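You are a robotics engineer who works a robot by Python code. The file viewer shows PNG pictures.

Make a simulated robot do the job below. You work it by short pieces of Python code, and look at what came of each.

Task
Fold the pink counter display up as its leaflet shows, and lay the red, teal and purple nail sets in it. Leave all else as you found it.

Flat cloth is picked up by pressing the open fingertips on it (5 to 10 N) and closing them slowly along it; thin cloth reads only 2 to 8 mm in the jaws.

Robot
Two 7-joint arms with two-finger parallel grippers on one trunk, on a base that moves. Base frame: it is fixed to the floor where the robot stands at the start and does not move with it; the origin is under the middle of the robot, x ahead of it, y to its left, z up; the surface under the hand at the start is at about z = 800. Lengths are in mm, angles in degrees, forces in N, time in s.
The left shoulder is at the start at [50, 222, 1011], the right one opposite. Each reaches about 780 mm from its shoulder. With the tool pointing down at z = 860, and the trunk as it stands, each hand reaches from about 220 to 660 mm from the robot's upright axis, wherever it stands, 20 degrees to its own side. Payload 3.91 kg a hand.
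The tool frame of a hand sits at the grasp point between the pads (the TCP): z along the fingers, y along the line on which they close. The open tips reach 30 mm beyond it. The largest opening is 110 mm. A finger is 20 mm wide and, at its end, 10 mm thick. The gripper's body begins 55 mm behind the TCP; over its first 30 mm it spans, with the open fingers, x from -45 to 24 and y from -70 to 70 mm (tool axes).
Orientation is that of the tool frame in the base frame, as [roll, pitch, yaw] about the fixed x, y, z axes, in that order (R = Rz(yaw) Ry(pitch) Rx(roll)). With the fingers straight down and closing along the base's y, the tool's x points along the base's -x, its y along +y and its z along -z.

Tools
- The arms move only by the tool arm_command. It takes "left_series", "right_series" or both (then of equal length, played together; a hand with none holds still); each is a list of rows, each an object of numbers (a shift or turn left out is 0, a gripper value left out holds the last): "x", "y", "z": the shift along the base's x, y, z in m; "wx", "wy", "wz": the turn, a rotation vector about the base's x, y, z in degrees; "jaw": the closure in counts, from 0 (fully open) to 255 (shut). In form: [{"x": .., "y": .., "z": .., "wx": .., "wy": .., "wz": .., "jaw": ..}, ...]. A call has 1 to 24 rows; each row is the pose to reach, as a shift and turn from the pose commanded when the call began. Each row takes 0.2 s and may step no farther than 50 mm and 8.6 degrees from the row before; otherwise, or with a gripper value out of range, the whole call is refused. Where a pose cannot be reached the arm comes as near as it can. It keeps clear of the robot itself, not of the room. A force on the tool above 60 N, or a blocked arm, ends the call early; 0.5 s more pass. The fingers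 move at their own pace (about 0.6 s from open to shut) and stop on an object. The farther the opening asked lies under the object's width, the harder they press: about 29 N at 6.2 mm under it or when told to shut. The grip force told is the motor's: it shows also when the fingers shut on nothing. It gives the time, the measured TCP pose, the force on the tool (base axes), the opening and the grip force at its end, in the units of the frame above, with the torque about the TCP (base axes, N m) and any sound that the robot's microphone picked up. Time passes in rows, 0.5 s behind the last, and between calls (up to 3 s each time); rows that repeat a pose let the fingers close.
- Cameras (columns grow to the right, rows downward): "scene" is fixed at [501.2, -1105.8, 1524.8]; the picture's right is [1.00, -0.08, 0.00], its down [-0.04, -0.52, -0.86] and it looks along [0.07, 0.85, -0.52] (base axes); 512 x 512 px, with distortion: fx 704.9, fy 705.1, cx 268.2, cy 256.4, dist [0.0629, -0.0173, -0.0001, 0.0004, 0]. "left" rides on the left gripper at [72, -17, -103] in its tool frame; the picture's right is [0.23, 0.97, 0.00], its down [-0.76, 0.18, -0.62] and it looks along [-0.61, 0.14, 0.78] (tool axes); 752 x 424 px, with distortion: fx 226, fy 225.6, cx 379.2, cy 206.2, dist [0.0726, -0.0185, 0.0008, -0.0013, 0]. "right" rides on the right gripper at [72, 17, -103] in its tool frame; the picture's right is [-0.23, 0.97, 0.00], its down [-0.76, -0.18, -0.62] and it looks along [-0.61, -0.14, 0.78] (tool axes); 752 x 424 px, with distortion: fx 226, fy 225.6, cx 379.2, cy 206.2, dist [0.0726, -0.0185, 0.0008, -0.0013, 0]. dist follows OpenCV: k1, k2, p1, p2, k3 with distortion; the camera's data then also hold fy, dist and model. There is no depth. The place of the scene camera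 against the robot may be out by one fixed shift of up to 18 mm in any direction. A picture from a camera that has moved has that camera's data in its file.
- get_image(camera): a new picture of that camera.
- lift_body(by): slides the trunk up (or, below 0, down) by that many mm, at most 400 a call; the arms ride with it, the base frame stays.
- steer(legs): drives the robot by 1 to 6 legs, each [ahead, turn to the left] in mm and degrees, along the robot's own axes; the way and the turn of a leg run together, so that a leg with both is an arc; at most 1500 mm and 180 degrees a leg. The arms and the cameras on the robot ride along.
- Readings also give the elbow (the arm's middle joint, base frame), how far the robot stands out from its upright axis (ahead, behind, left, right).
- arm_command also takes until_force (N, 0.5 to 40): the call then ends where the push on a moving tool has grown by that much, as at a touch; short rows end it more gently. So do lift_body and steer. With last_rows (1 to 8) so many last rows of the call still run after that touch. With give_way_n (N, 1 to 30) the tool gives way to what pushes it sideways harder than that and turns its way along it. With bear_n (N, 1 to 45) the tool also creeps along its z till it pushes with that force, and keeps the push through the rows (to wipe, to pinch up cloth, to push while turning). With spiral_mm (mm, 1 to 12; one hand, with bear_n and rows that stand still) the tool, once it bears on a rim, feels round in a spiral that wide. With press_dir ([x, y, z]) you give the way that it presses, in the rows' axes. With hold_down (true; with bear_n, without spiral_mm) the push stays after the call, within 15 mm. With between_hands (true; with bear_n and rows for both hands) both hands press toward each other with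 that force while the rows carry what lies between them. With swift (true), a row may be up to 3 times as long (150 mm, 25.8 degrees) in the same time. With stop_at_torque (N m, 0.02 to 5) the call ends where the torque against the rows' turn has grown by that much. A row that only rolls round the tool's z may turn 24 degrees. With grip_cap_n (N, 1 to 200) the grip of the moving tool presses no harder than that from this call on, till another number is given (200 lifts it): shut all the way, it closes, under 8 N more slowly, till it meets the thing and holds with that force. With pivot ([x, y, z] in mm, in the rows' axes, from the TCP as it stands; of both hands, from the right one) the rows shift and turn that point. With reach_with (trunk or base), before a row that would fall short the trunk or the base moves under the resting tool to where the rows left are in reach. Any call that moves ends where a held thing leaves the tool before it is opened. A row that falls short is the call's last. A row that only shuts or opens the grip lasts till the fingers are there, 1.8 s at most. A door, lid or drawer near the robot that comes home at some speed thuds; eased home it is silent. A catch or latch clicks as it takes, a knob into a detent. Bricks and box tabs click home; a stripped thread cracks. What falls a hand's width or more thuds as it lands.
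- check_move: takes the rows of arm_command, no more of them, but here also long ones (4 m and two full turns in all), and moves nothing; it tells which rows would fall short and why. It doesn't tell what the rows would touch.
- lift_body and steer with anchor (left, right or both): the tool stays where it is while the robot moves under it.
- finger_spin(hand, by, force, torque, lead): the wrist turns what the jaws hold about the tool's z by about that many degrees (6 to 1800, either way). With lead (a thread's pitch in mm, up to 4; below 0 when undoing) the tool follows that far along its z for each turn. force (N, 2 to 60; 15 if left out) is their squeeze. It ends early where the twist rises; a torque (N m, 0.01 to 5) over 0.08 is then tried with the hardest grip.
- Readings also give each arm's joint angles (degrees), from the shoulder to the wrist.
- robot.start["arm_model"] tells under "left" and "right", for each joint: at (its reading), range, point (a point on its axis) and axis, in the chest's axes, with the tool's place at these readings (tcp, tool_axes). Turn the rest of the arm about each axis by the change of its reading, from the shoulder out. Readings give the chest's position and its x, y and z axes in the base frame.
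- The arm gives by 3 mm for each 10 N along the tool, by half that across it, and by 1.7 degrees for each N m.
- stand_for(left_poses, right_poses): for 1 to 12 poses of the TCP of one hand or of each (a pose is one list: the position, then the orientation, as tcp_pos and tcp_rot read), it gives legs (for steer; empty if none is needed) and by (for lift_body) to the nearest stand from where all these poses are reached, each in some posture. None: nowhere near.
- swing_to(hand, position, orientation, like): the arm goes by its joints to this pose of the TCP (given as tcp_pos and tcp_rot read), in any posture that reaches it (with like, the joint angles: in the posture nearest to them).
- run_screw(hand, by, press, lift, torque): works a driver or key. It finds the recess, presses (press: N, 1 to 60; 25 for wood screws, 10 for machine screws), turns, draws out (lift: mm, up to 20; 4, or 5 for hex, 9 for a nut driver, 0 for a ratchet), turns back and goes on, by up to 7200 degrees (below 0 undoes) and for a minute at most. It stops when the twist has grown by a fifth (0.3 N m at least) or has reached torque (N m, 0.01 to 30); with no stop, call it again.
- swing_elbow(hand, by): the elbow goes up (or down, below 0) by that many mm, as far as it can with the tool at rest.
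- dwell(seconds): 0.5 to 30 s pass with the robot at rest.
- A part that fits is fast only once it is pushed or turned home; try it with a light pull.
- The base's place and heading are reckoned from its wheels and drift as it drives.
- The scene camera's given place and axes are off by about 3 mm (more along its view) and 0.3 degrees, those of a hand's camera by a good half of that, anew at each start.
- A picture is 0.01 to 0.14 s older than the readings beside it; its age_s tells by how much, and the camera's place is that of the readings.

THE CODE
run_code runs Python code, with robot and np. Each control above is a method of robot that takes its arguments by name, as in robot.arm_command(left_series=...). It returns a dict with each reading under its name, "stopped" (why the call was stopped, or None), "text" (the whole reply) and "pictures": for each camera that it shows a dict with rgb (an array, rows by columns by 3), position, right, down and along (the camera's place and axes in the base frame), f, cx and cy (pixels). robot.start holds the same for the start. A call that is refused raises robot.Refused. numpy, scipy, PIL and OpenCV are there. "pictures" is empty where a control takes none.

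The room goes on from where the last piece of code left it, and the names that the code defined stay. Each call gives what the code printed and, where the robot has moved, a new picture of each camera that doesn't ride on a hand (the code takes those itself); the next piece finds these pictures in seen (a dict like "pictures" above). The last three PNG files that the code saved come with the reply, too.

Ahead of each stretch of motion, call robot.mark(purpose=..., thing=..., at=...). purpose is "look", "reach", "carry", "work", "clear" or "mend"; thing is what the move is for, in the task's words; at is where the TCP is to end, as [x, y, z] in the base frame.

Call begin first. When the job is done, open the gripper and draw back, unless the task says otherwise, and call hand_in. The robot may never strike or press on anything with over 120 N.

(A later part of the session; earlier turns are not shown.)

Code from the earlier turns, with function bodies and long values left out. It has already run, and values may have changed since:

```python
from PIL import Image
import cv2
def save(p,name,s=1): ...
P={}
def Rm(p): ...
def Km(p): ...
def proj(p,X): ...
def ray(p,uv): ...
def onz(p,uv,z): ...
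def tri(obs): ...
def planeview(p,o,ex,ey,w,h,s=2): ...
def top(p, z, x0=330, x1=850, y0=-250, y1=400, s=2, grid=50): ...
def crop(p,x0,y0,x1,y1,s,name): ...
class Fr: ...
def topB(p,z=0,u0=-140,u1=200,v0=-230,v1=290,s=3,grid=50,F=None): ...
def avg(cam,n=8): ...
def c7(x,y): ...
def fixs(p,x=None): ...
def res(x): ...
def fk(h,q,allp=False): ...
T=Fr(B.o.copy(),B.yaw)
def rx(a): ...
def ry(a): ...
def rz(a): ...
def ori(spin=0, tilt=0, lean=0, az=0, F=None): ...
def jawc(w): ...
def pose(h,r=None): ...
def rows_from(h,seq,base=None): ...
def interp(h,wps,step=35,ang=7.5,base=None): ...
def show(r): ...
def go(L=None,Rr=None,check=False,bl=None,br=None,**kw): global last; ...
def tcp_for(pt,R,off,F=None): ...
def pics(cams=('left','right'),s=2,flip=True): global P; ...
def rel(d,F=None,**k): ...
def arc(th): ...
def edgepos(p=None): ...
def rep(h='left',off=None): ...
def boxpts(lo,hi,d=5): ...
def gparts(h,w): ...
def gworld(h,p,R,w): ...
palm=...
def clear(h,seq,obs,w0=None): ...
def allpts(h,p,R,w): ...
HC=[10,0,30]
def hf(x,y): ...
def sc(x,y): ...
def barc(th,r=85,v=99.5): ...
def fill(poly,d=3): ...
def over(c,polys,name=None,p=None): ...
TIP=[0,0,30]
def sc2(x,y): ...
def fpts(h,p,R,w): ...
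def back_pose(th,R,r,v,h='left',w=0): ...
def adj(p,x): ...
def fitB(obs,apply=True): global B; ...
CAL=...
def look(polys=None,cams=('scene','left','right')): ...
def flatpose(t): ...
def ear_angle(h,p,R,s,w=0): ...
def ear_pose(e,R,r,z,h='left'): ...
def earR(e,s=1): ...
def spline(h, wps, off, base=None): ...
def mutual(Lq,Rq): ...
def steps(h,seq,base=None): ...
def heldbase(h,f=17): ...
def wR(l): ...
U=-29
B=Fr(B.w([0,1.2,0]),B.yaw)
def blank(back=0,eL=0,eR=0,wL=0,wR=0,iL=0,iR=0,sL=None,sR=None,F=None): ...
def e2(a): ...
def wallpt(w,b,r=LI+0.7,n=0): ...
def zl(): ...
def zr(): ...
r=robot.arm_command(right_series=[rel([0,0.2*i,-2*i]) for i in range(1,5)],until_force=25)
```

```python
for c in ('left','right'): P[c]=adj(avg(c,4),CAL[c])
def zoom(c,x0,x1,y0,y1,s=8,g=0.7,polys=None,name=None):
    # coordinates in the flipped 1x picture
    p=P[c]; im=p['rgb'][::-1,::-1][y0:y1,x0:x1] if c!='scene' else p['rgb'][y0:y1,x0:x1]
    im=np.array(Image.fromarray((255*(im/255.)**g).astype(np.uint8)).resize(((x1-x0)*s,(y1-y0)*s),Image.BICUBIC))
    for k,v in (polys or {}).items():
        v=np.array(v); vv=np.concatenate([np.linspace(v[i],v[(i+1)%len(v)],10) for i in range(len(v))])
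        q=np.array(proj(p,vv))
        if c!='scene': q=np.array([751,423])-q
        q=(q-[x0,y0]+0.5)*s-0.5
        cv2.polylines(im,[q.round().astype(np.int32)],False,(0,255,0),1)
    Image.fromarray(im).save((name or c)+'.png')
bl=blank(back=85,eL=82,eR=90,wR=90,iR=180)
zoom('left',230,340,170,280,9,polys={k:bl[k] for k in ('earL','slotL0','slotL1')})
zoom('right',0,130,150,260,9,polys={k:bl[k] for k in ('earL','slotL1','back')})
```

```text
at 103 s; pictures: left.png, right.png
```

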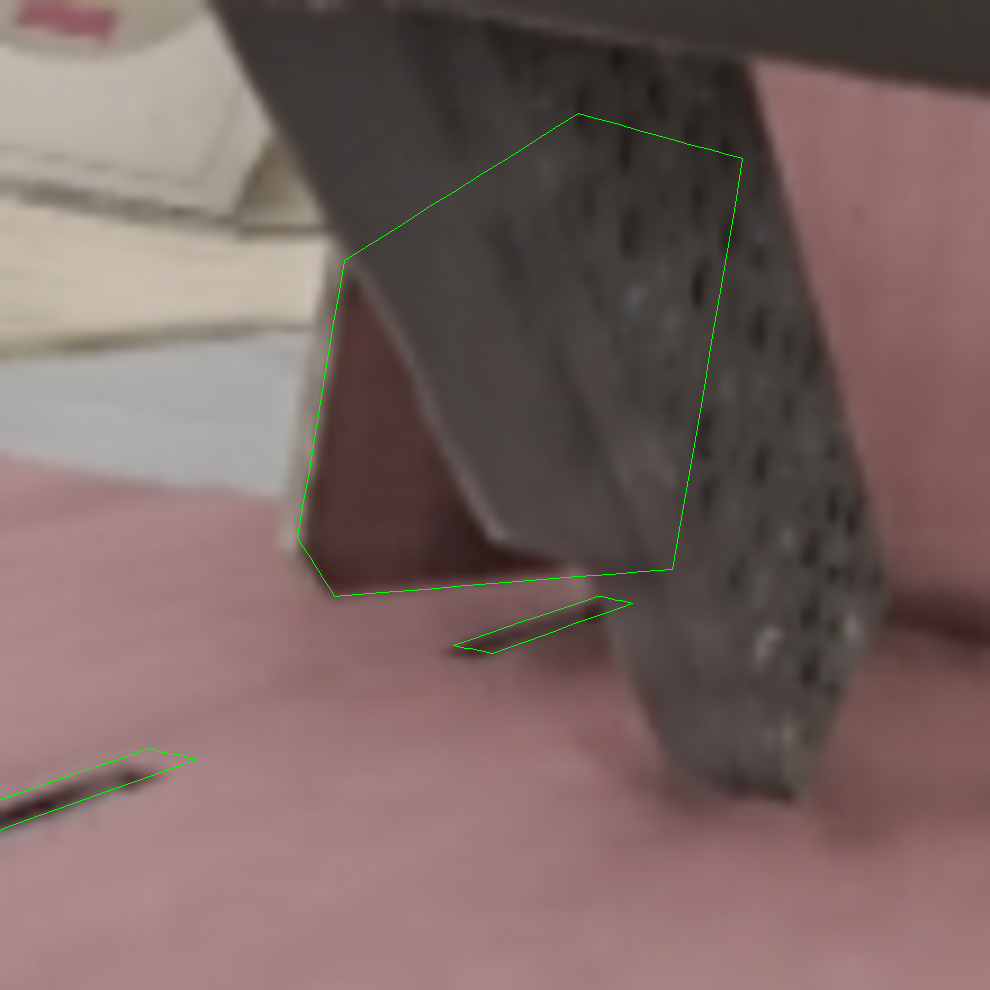

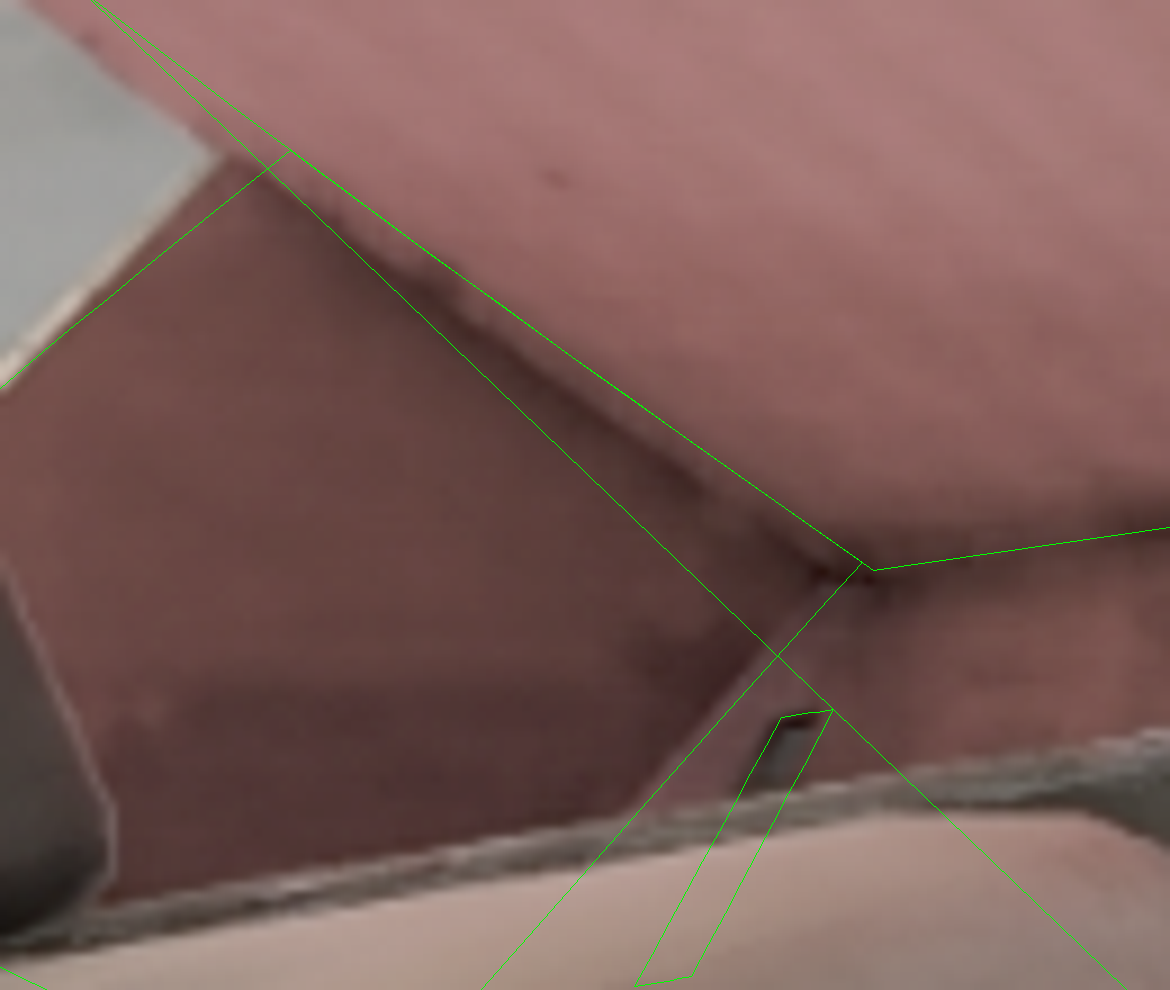

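```python
import linecache
fn=wallpt.__code__.co_filename; print(fn, zoom.__code__.co_filename)
pre=fn[:6]
ks=[k for k in linecache.cache if k.startswith(pre)]
print(len(ks))
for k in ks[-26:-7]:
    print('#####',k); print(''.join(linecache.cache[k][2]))
```

```text
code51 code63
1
at 103 s; pictures: none, as the robot has not moved
```

```python
def wL(l,F=None): return ori(tilt=-4,lean=l,F=F)
pR,RR=pose('right')
def moved(dT,ang):
    d=T.R@np.array([dT[0],dT[1],0.]); o=pR+d+rz(ang)@(B.o-pR); return Fr(o,B.yaw+ang),d
EL=[0,-9.8,19]
for dT,ang in [((0,0),7.2),((4,22),5.5),((10,25),5.5)]:
    F,d=moved(dT,ang)
    print(dT,ang,'T',T.l(F.o).round(1),'corner',F.l(T.w([-135.5,151,0])).round(1),'edge',F.l(T.w([-135.5,-50,0])).round(1),'beige',F.l(T.w([-40,165,0])).round(1))
    Lq=[(tcp_for([U,s,z],wL(l,F),EL,F),wL(l,F),None) for s,z,l in [(209,12,24),(203,-8,36),(196,18,33),(160,55,0),(70,60,0),(97,25,0)]]
    r=go(Lq,None,check=True)
print(wL(30)@[0,-1,0]@B.R, wR(30)@[0,1,0]@B.R)
```

```text
(0, 0) 7.2 T [-115.8  -46.4    0. ] corner [-13.6 198.    0. ] edge [-19.8  -2.9   0. ] beige [ 82.3 209.    0. ]
every row is in reach
(4, 22) 5.5 T [-108.9  -25.2    0. ] corner [-26.4 176.2   0. ] edge [-26.6 -24.8   0. ] beige [ 69.1 190.1   0. ]
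every row is in reach
(10, 25) 5.5 T [-102.9  -22.2    0. ] corner [-32.4 173.2   0. ] edge [-32.6 -27.8   0. ] beige [ 63.1 187.1   0. ]
every row is in reach
[ 0.        -0.8660254  0.5      ] [-0.         0.8660254  0.5      ]
at 103 s; pictures: scene
```

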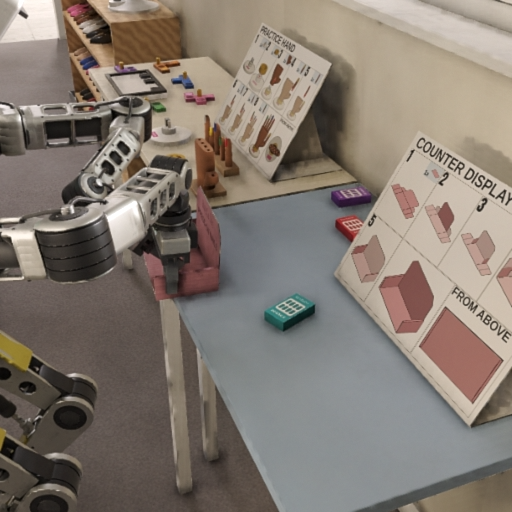

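```python
F,d=moved((5,22),5.5)
bl=heldbase('left',18)
br=(pR+[0,0,-4.6],RR)
def inB(pt): return B.l(F.w(pt))
Lq=spline('left',[(2,[-3,28,9],ori(tilt=43),60),(5,[-30,62,26],ori(tilt=28,lean=3,az=1),30),(9,[-56,140,32],ori(tilt=8,lean=14,az=4),0),(13,inB([U-10,205,26]),wL(22,F),0)],HC,base=bl)
Rq=[]
for i,t in enumerate([0,0,0,0.06,0.22,0.45,0.68,0.87,0.97,1,1,1,1]):
    Rq.append((pR+d*t+[0,0,-0.6 if i else -2.5],rz(5.5*t)@RR,None))
steps('left',Lq,bl); mutual(Lq,Rq)
b0=blank(88,82,90,0,90,0,180); b1=blank(88,82,90,0,90,0,180,F=F)
clear('left',Lq[:4],{'ear':fill(b0['earL']),'back':fill(b0['back'])})
clear('left',Lq[4:],{'ear':fill(b1['earL']),'back':fill(b1['back']),'palm':palm},w0=50)
r=go(Lq,Rq,check=True,bl=bl,br=br)
```

```text
max step 23 5.7 rows 13
mutual [11, 12, 20, 33, 46, 62, 82, 104, 127, 150, 175, 199, 224]
{'f+/ear': (33.3, 3), 'f+/back': (44.9, 0), 'f+/table': (2.7, 0), 'f-/back': (44.8, 0), 'f-/table': (2.7, 0)}
{'f+/ear': (22.8, 3), 'f+/table': (20.6, 8), 'f-/ear': (24.7, 3), 'f-/table': (24.9, 8)}
every row is in reach
at 103 s; pictures: scene
```

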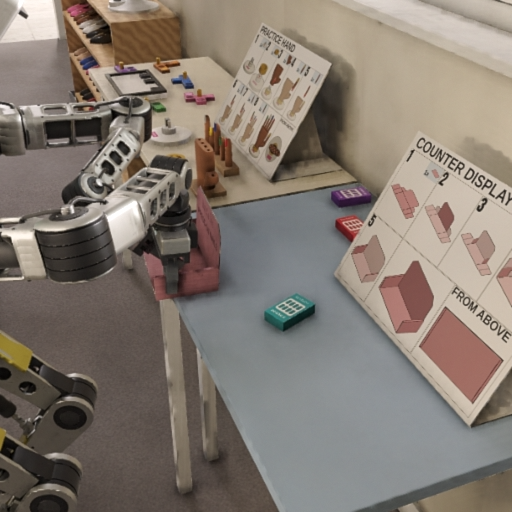

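```python
robot.mark(purpose='reach',thing='left side wall of the pink counter display',at=Lq[-1][0].tolist())
go(Lq,Rq,bl=bl,br=br)
Bold=B; B=F
rep('left',EL); rep('right',TIP)
bp=blank(88,82,90,0,90,0,180); bp['tbl']=T.w([[-135.5,151,0],[-135.5,-200,0],[100,-200,0],[100,151,0]])
look(bp)
```

```text
t 106.7 stopped: None
  left B [-53.3 237.2  49.3] F [ 0.1 -0.1  0.1] w 0.0 g 21.6 q [77, 88, -74, 130, 107, -76, 58] el [-229.  535.  210.]
  right B [-23.4 -74.4  45.6] F [-0.1 -1.8  3.9] w 6.0 g 9.6 q [102, 19, -100, 95, -76, 86, -123] el [-158. -316.  266.]
  > left joints allow a turn about the tool's z of: [230.0, -110.0]
  > right joints allow a turn about the tool's z of: [320.0, -50.0]
   tip [-27.3 199.9  35.5] tq [ 0.04  0.01 -0.01] z [-0.064 -0.378 -0.924]
   tip [-28.4 -96.8  15.7] tq [-0.05 -0.08 -0.03] z [-0.075 -0.    -0.997]
at 107 s; pictures: scene, scene.png, left.png, right.png
```

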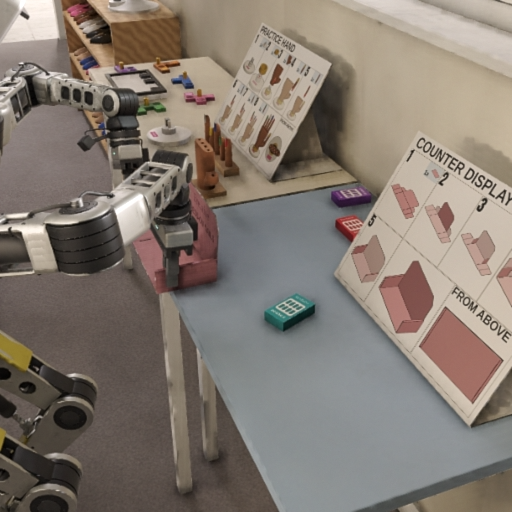

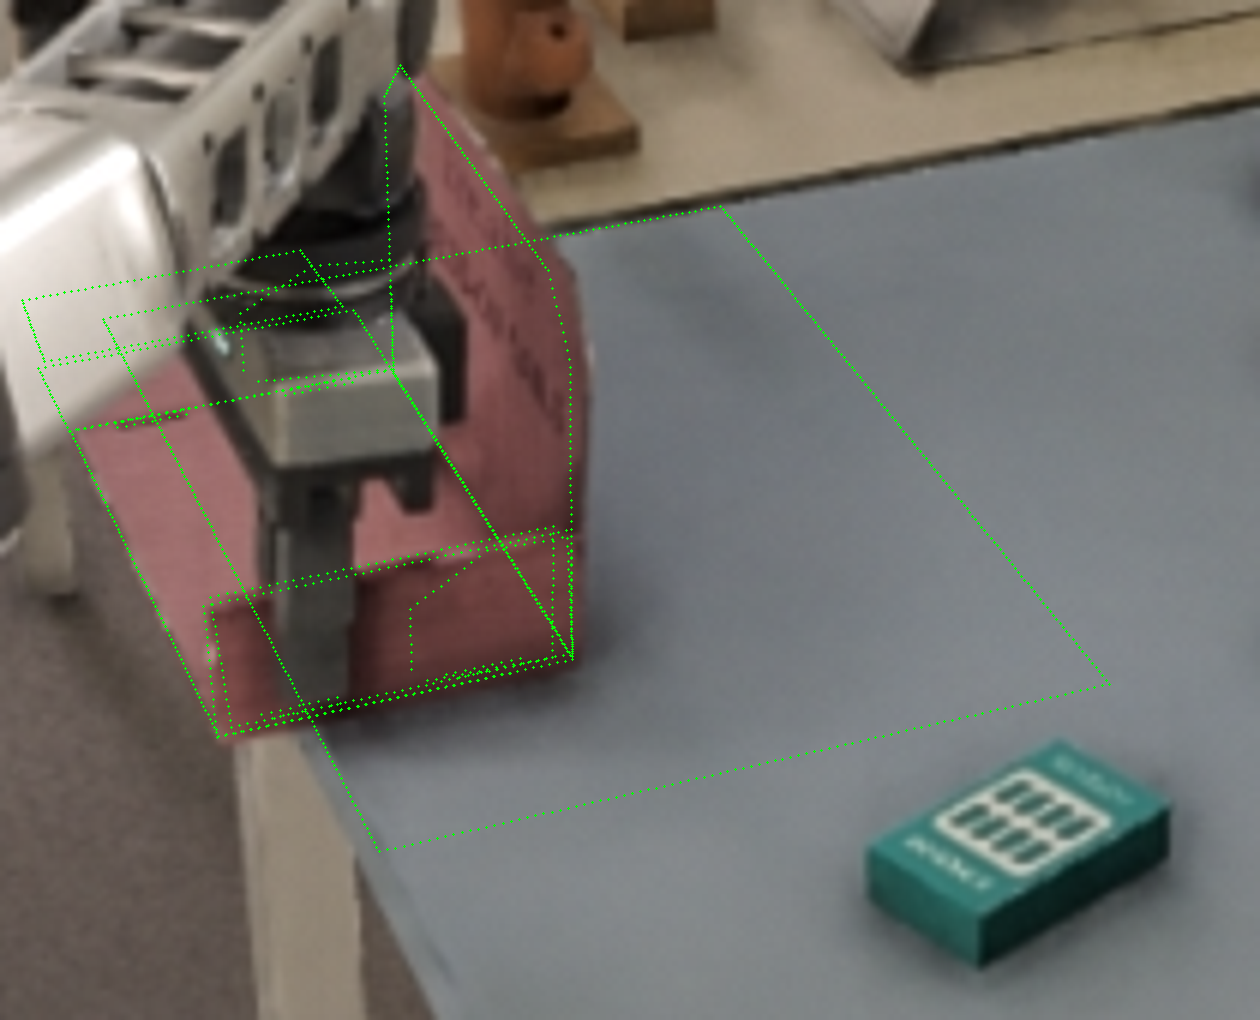

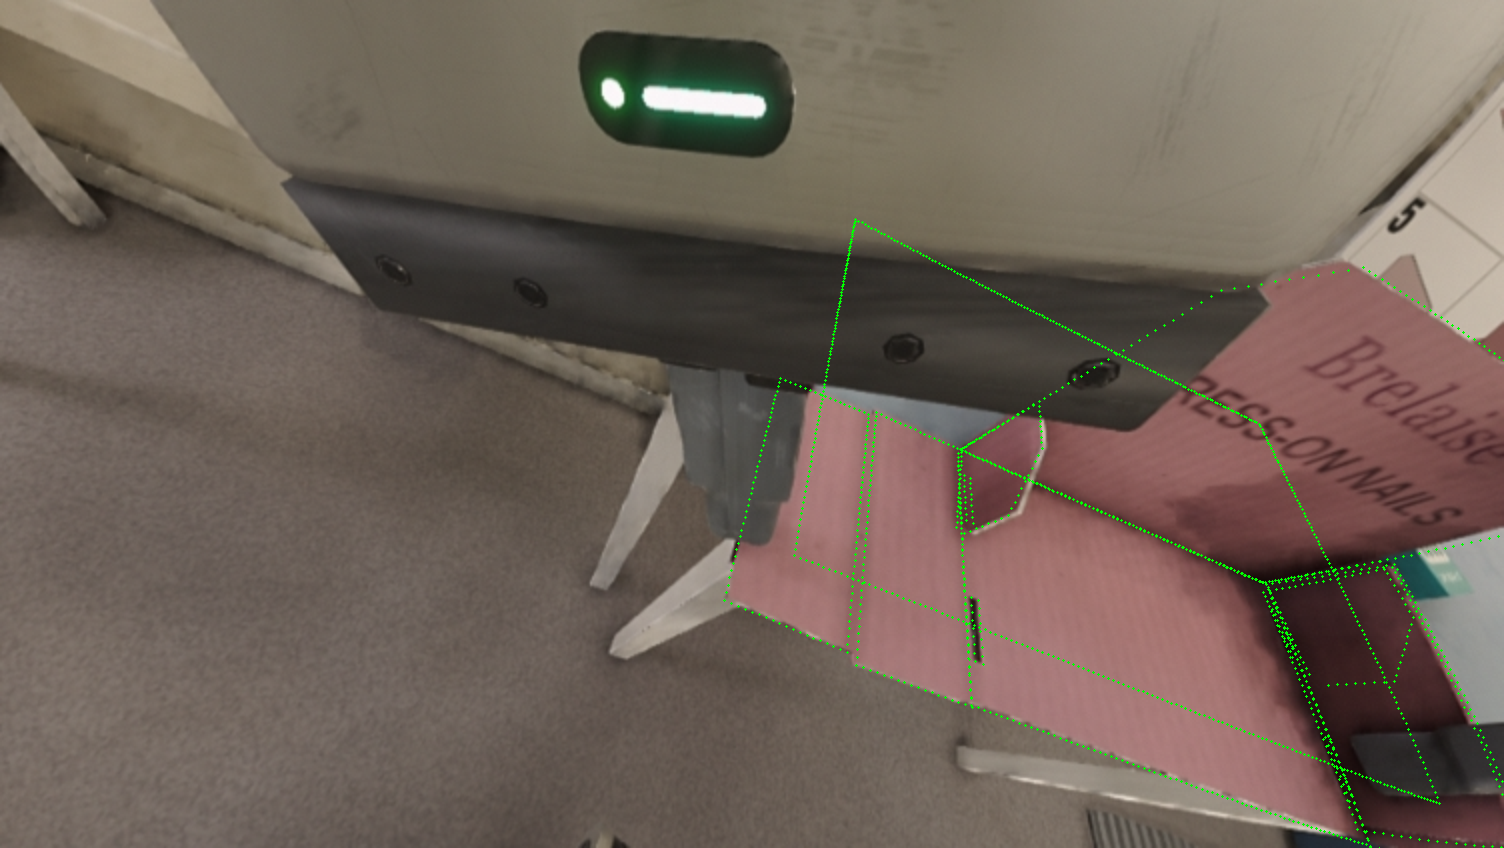

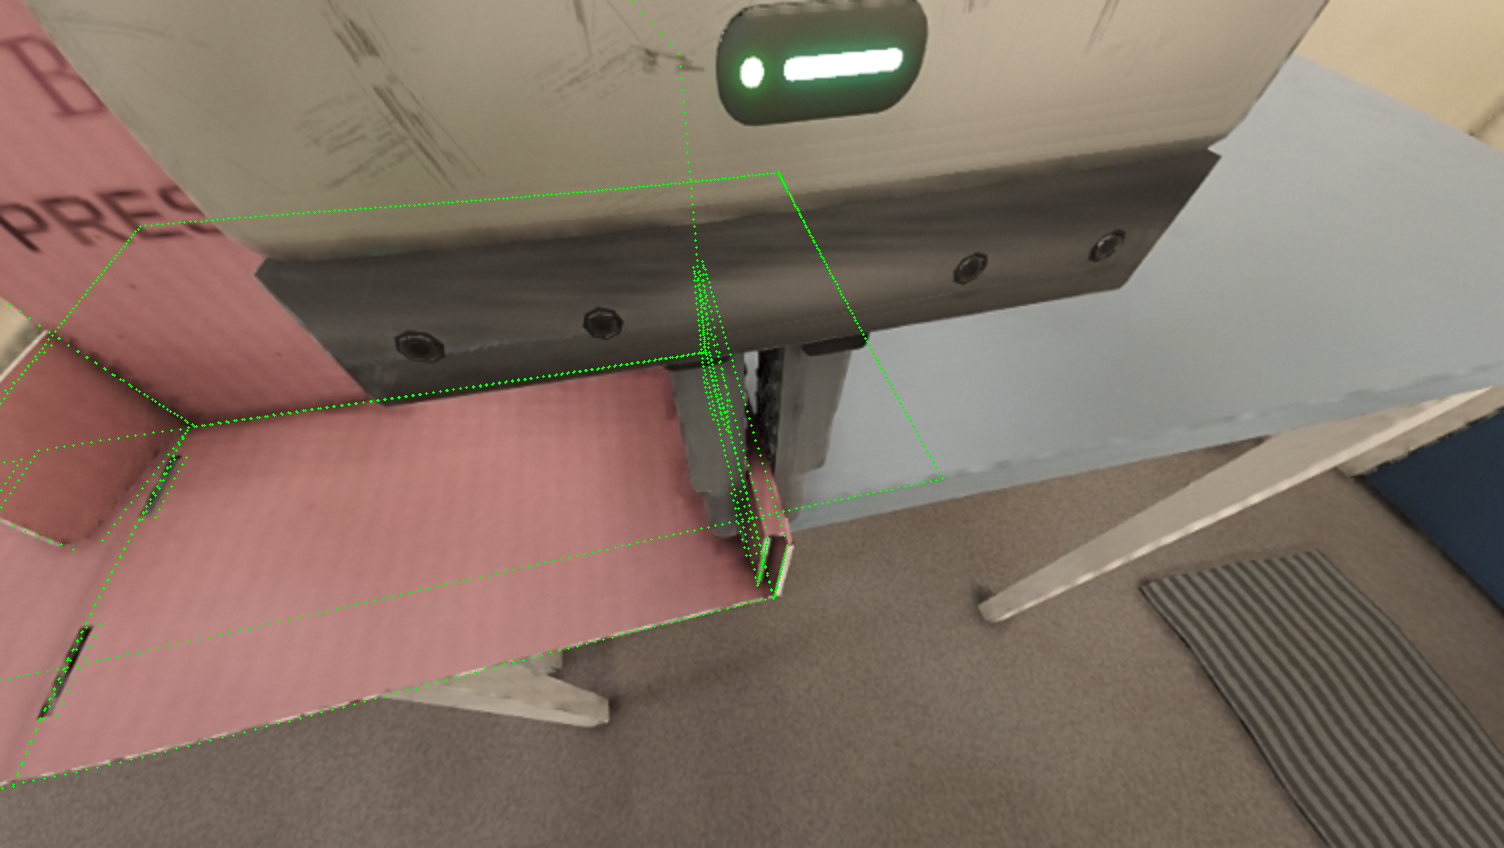

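```python
for c in ('left','right'): P[c]=adj(avg(c,4),CAL[c])
Image.fromarray(topB(P['left'],1.7,-70,70,70,220,8,grid=10)).save('a.png')
Image.fromarray(topB(P['right'],1.7,-70,70,-120,130,5,grid=10)).save('b.png')
zoom('left',450,550,190,290,10,polys={k:blank(86,84)[k] for k in ('earL','slotL1')},name='c')
```

```text
at 107 s; pictures: a.png, b.png, c.png
```

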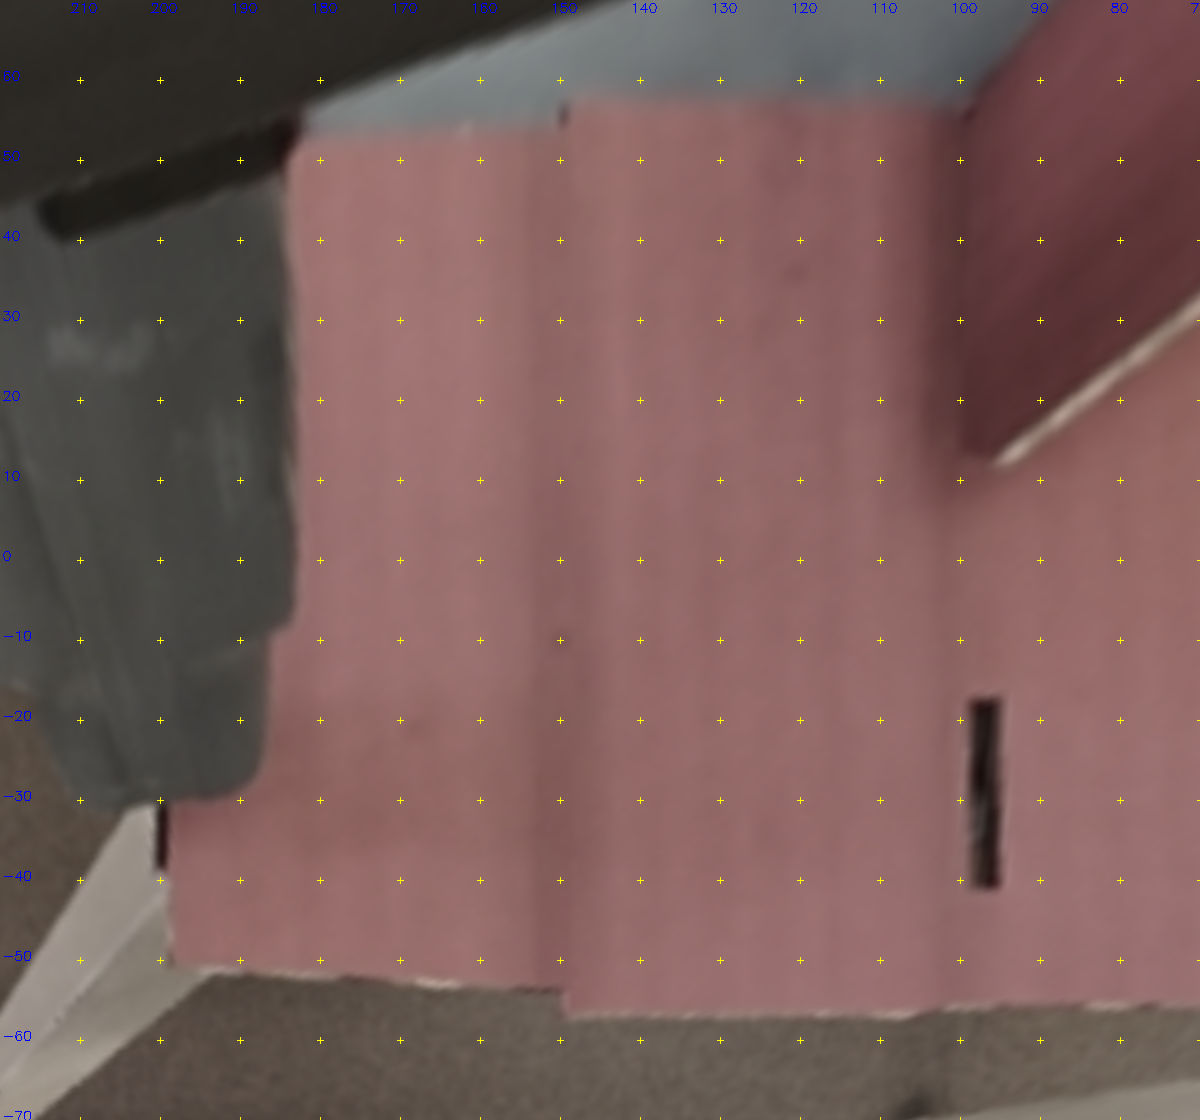

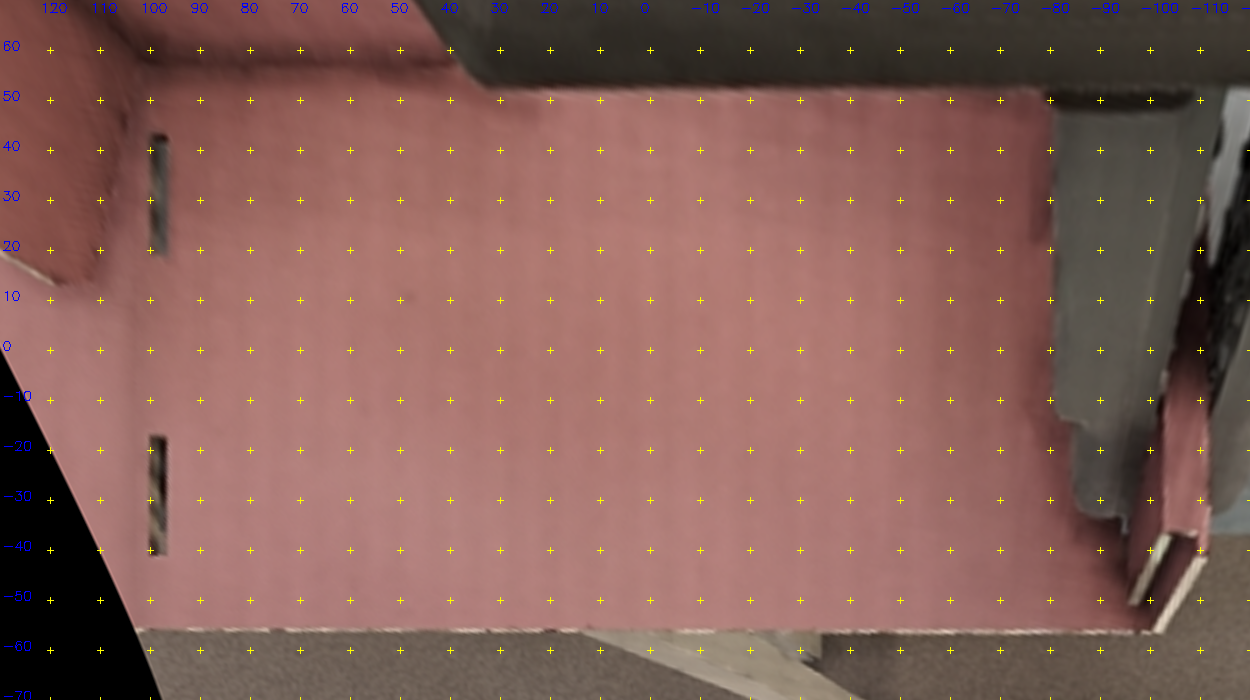

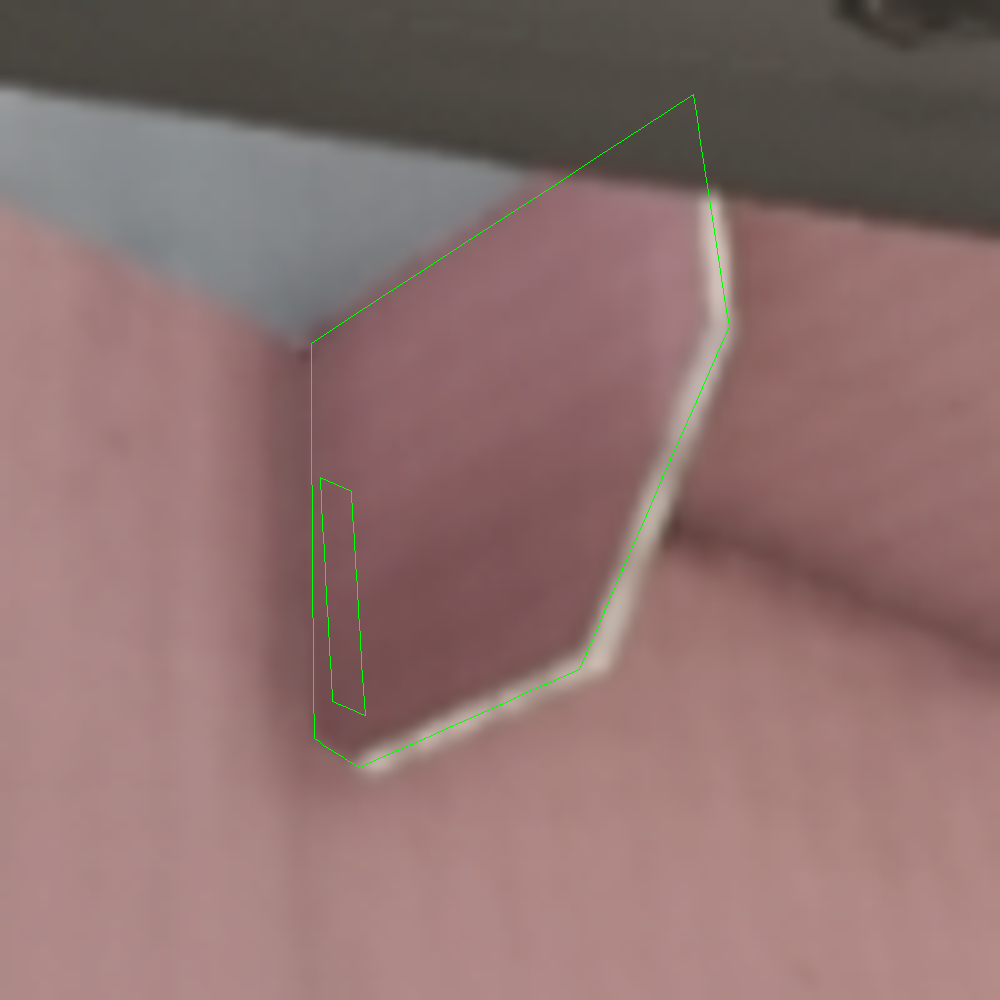

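```python
B=Fr(B.w([0.3,0.7,0]),B.yaw)
print(B.l(pose('right')[0]+pose('right')[1]@HC))
Rq=spline('right',[(1,[-38.5,-97.5,17],wR(0),22),(2,[-38.5,-97.5,22],wR(0),22),(4,[-34,-96,56],ori(tilt=3),22),(6,[-24,-66,60],ori(tilt=16),26),(9,[-9,-32,28],ori(tilt=35),56),(12,[-2,-27,1],ori(tilt=44),56)],HC)
Lq=spline('left',[(7,[U,209,12],wL(25),None),(12,[U,203,-8],wL(36),None)],EL)
bp=blank(86,83,90,0,90,0,180)
steps('right',Rq); mutual(Lq,Rq)
clear('right',Rq,{'in':fill(bp['inR']),'out':fill(bp['outR']),'back':fill(bp['back'])})
clear('right',Rq[4:],{'in':fill(bp['inR']),'out':fill(bp['outR']),'back':fill(bp['back'])})
tabL=T.w(boxpts([-135.5,100,-30],[-60,151,0],3))
clear('left',Lq,{'in':fill(bp['inL']),'tbl':tabL,'palm':palm})
r=go(Lq,Rq,check=True)
```

```text
[-38.69440038 -97.5410039   16.43423326]
max step 19 6.5 rows 12
mutual [227, 229, 232, 235, 226, 210, 196, 184, 179, 178, 178, 179]
{'f+/in': (10.0, 0), 'f+/out': (14.0, 0), 'f+/table': (1.0, 11), 'f-/in': (7.5, 6), 'f-/out': (8.6, 2), 'f-/table': (1.0, 11), 'body/in': (19.1, 11), 'body/out': (20.6, 11), 'body/back': (41.7, 0)}
{'f+/in': (27.7, 0), 'f+/out': (31.4, 0), 'f+/table': (1.0, 7), 'f-/in': (7.5, 2), 'f-/out': (10.6, 2), 'f-/table': (1.0, 7), 'body/in': (19.1, 7), 'body/out': (20.6, 7)}
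{'f+/in': (14.2, 4), 'f+/tbl': (29.0, 11), 'f+/table': (-29.7, 11), 'f-/in': (4.1, 6), 'f-/tbl': (19.7, 11), 'f-/table': (-22.9, 11), 'body/table': (11.1, 11)}
every row is in reach
at 107 s; pictures: scene
```

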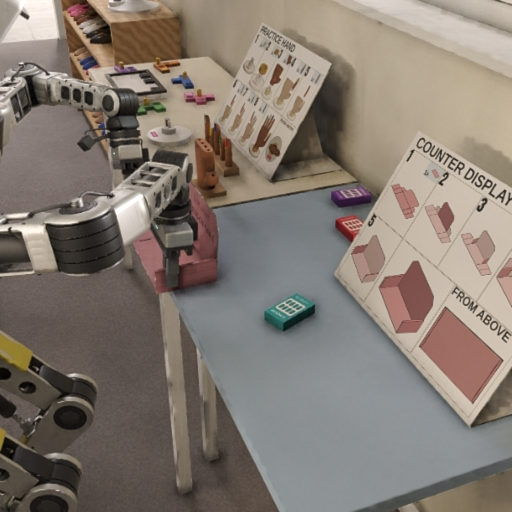

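```python
Rq=spline('right',[(1,[-38.5,-97.5,18],wR(0),22),(2,[-38.5,-97.5,21],wR(0),22),(4,[-34,-96,58],ori(tilt=3),22),(6,[-24,-62,63],ori(tilt=16),24),(9,[-9,-31,28],ori(tilt=35),50),(12,[-2,-27,2],ori(tilt=44),56)],HC)
Lq=spline('left',[(7,[U,210.5,12],wL(25),None),(12,[U,203,-8],wL(36),None)],EL)
robot.mark(purpose='reach',thing='floor of the pink counter display (to hold it down)',at=Rq[-1][0].tolist())
go(Lq,Rq); rep('left',EL); rep('right',HC)
r=robot.arm_command(right_series=[dict(z=0)]*2,bear_n=18,press_dir=[0,0,-1],hold_down=True); last=r; show(r); rep('right',HC); rep('left',EL)
look(blank(86,83,90,0,90,0,180))
```

```text
t 109.6 stopped: None
  left B [-27.8 224.2   2.9] F [-0.4  0.  -0.5] w 0.0 g 21.6 q [69, 95, -82, 127, 114, -56, 37] el [-209.  541.  214.]
  right B [-16.1 -27.   32.3] F [-0.3  0.1  2.9] w 56.4 g 0.1 q [104, 12, -110, 122, -134, 74, -75] el [-170. -295.  272.]
  > left joints allow a turn about the tool's z of: [210.0, -130.0]
  > right joints allow a turn about the tool's z of: [290.0, -140.0]
   tip [-29.  205.2  -6.8] tq [-0.   -0.01  0.01] z [-0.066 -0.582 -0.811]
   tip [ -2.5 -26.9   3.7] tq [-0.01 -0.04  0.04] z [ 0.693  0.005 -0.721]
t 110.2 stopped: None
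  left B [-28.5 224.4   3.7] F [ 0.5  0.  -0.7] w 0.0 g 21.8 q [69, 95, -82, 127, 114, -56, 37] el [-209.  541.  214.]
  right B [-16.4 -26.8  31.8] F [-2.1 -2.5 16.1] w 56.4 g 0.8 q [103, 11, -111, 122, -135, 75, -74] el [-170. -296.  272.]
  > left_mean force: [0.13, 0.06, -0.23]
  > right_mean force: [-1.33, -2.24, 11.19]
  > right joints allow a turn about the tool's z of: [290.0, -140.0]
   tip [ -2.4 -26.8   3.5] tq [-0.11 -0.11 -0.01] z [ 0.706  0.001 -0.708]
   tip [-29.7 205.3  -6. ] tq [ 0.01  0.01 -0.01] z [-0.065 -0.583 -0.81 ]
at 110 s; pictures: scene, scene.png, left.png, right.png
```

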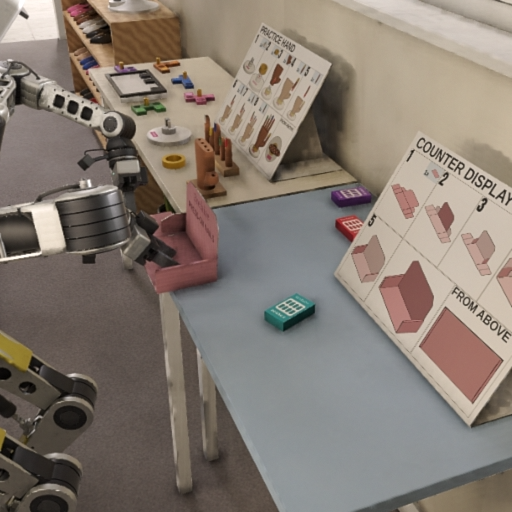

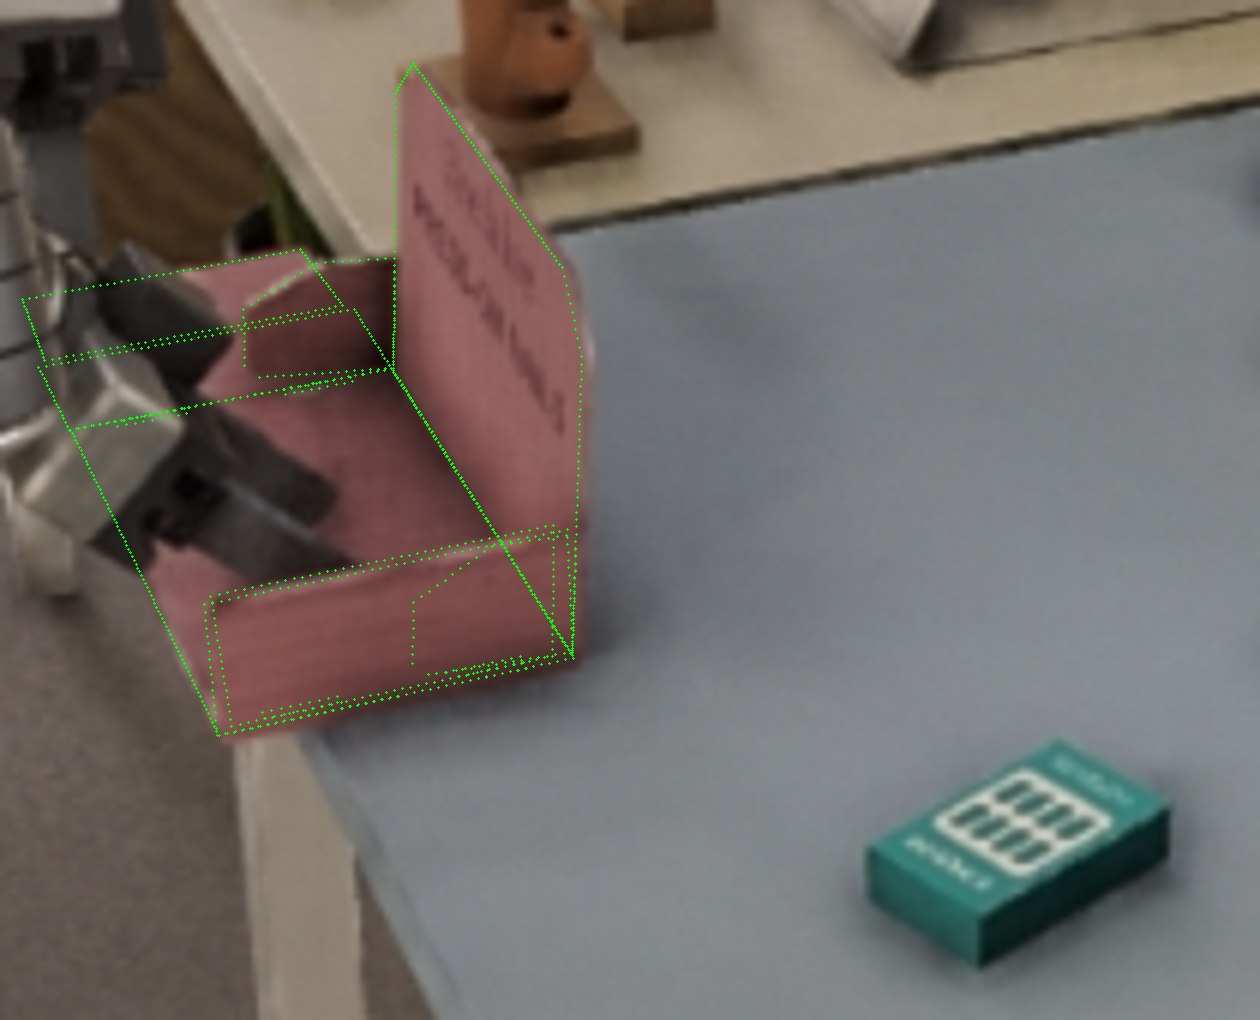

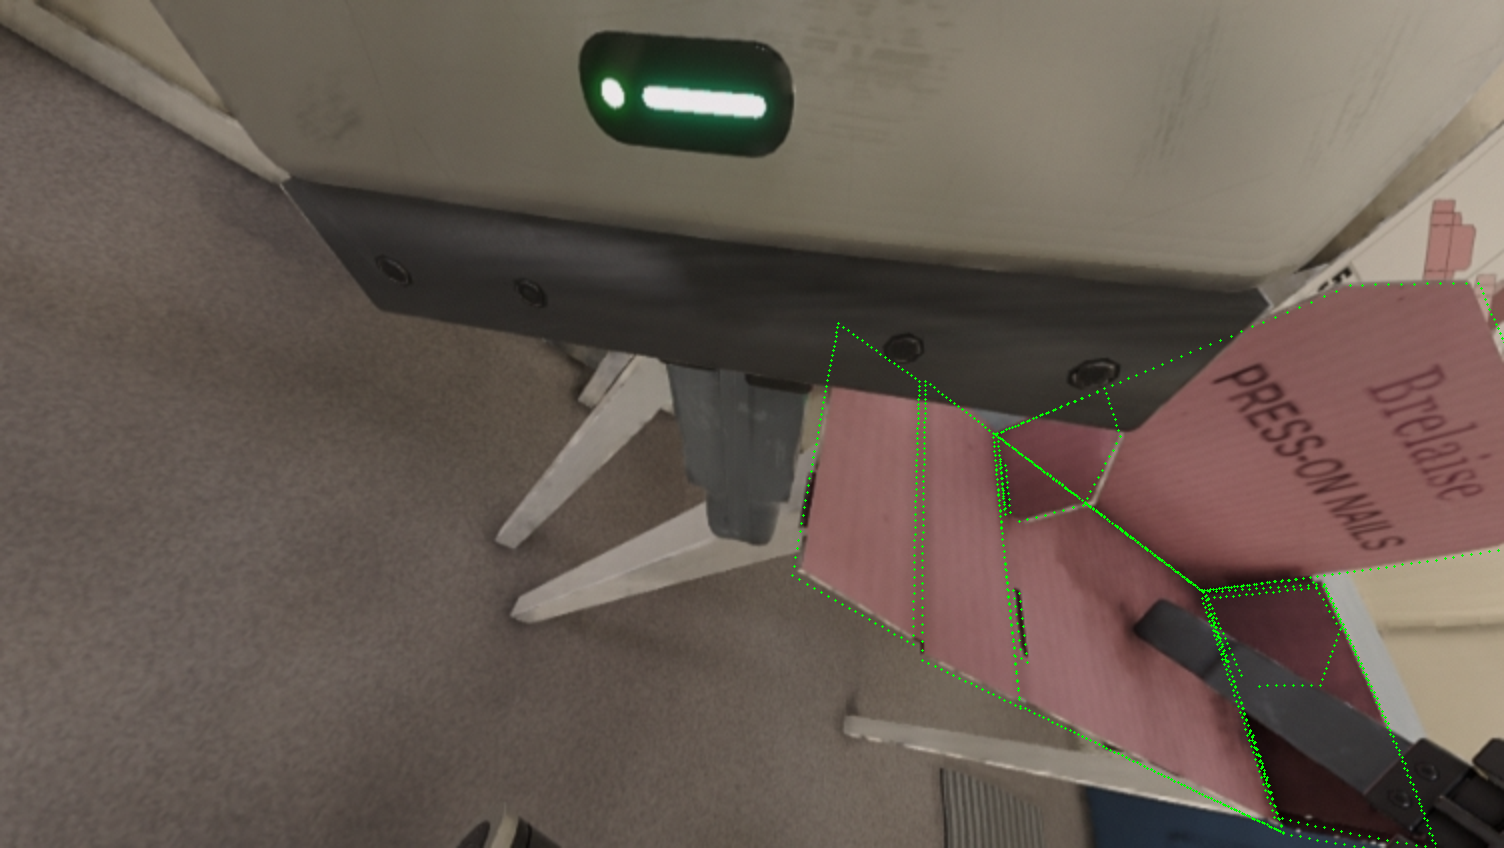

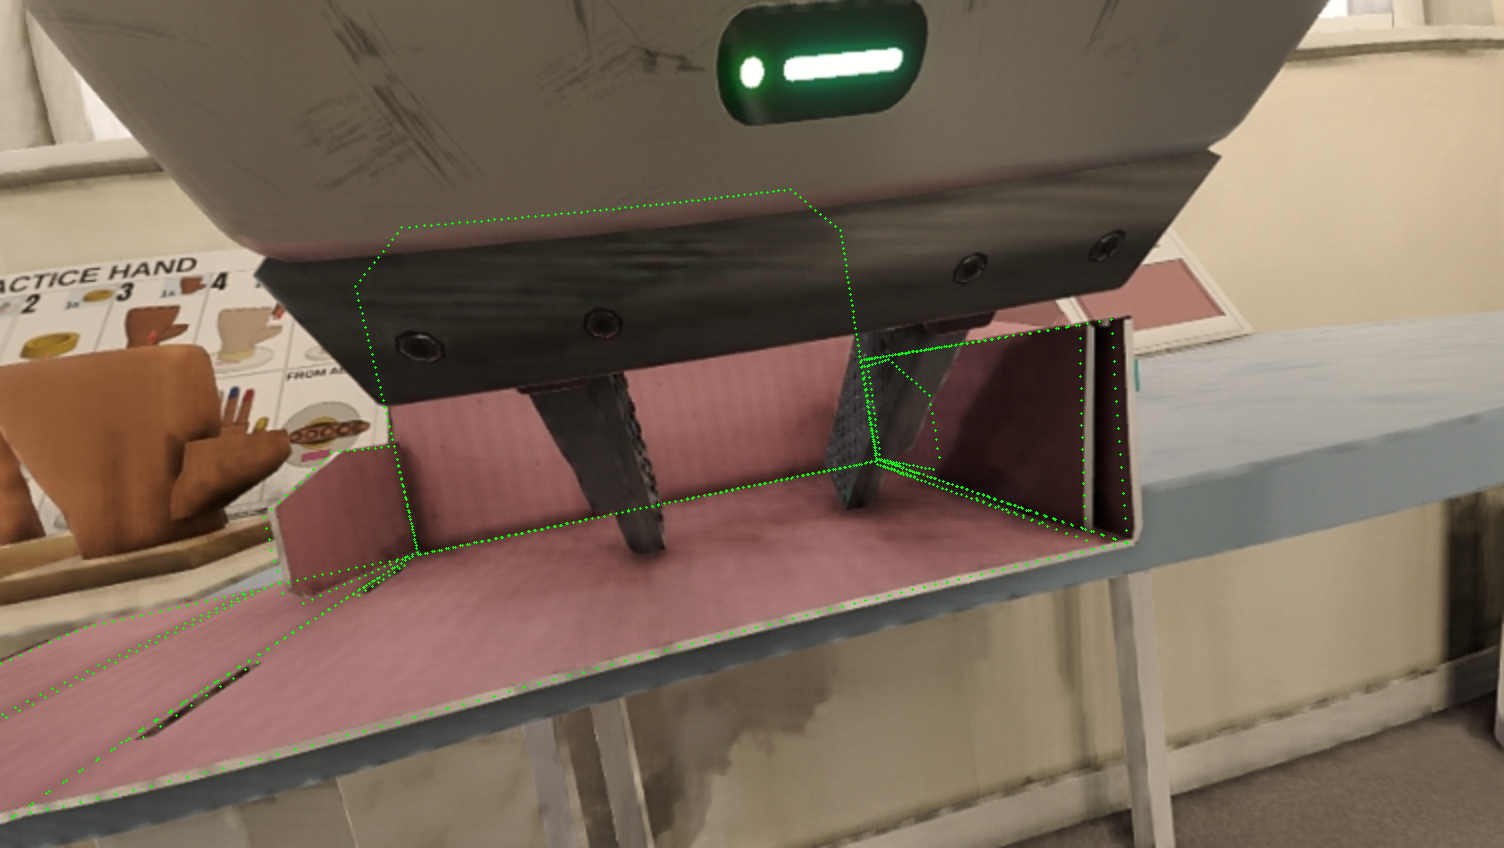

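```python
Lq=spline('left',[(2,[U,198.3,-4],wL(36),None),(4,[U,196.8,7],wL(36),None),(6,[U,195.2,18],wL(33),None)],EL)
clear('left',Lq,{'tbl':tabL})
robot.mark(purpose='work',thing='left side wall of the pink counter display',at=Lq[-1][0].tolist())
go(Lq,None); rep('left',EL)
look(blank(86,83,90,7,90,8,180))
```

```text
{'f+/tbl': (22.1, 5), 'f+/table': (-27.0, 0), 'f-/tbl': (13.4, 4), 'f-/table': (-20.3, 0), 'body/table': (14.0, 0)}
t 111.7 stopped: None
  left B [-28.1 213.4  29.5] F [-0.8  2.5 -0.2] w 0.0 g 21.6 q [72, 93, -77, 129, 112, -62, 45] el [-200.  535.  213.]
  right B [-16.1 -26.5  28.9] F [-4.2 -3.  20. ] w 56.4 g 0.1 q [103, 11, -111, 122, -135, 75, -74] el [-167. -294.  273.]
  > left joints allow a turn about the tool's z of: [210.0, -120.0]
   tip [-29.4 194.9  18.9] tq [-0.01  0.01  0.03] z [-0.071 -0.542 -0.837]
at 112 s; pictures: scene, scene.png, left.png, right.png
```

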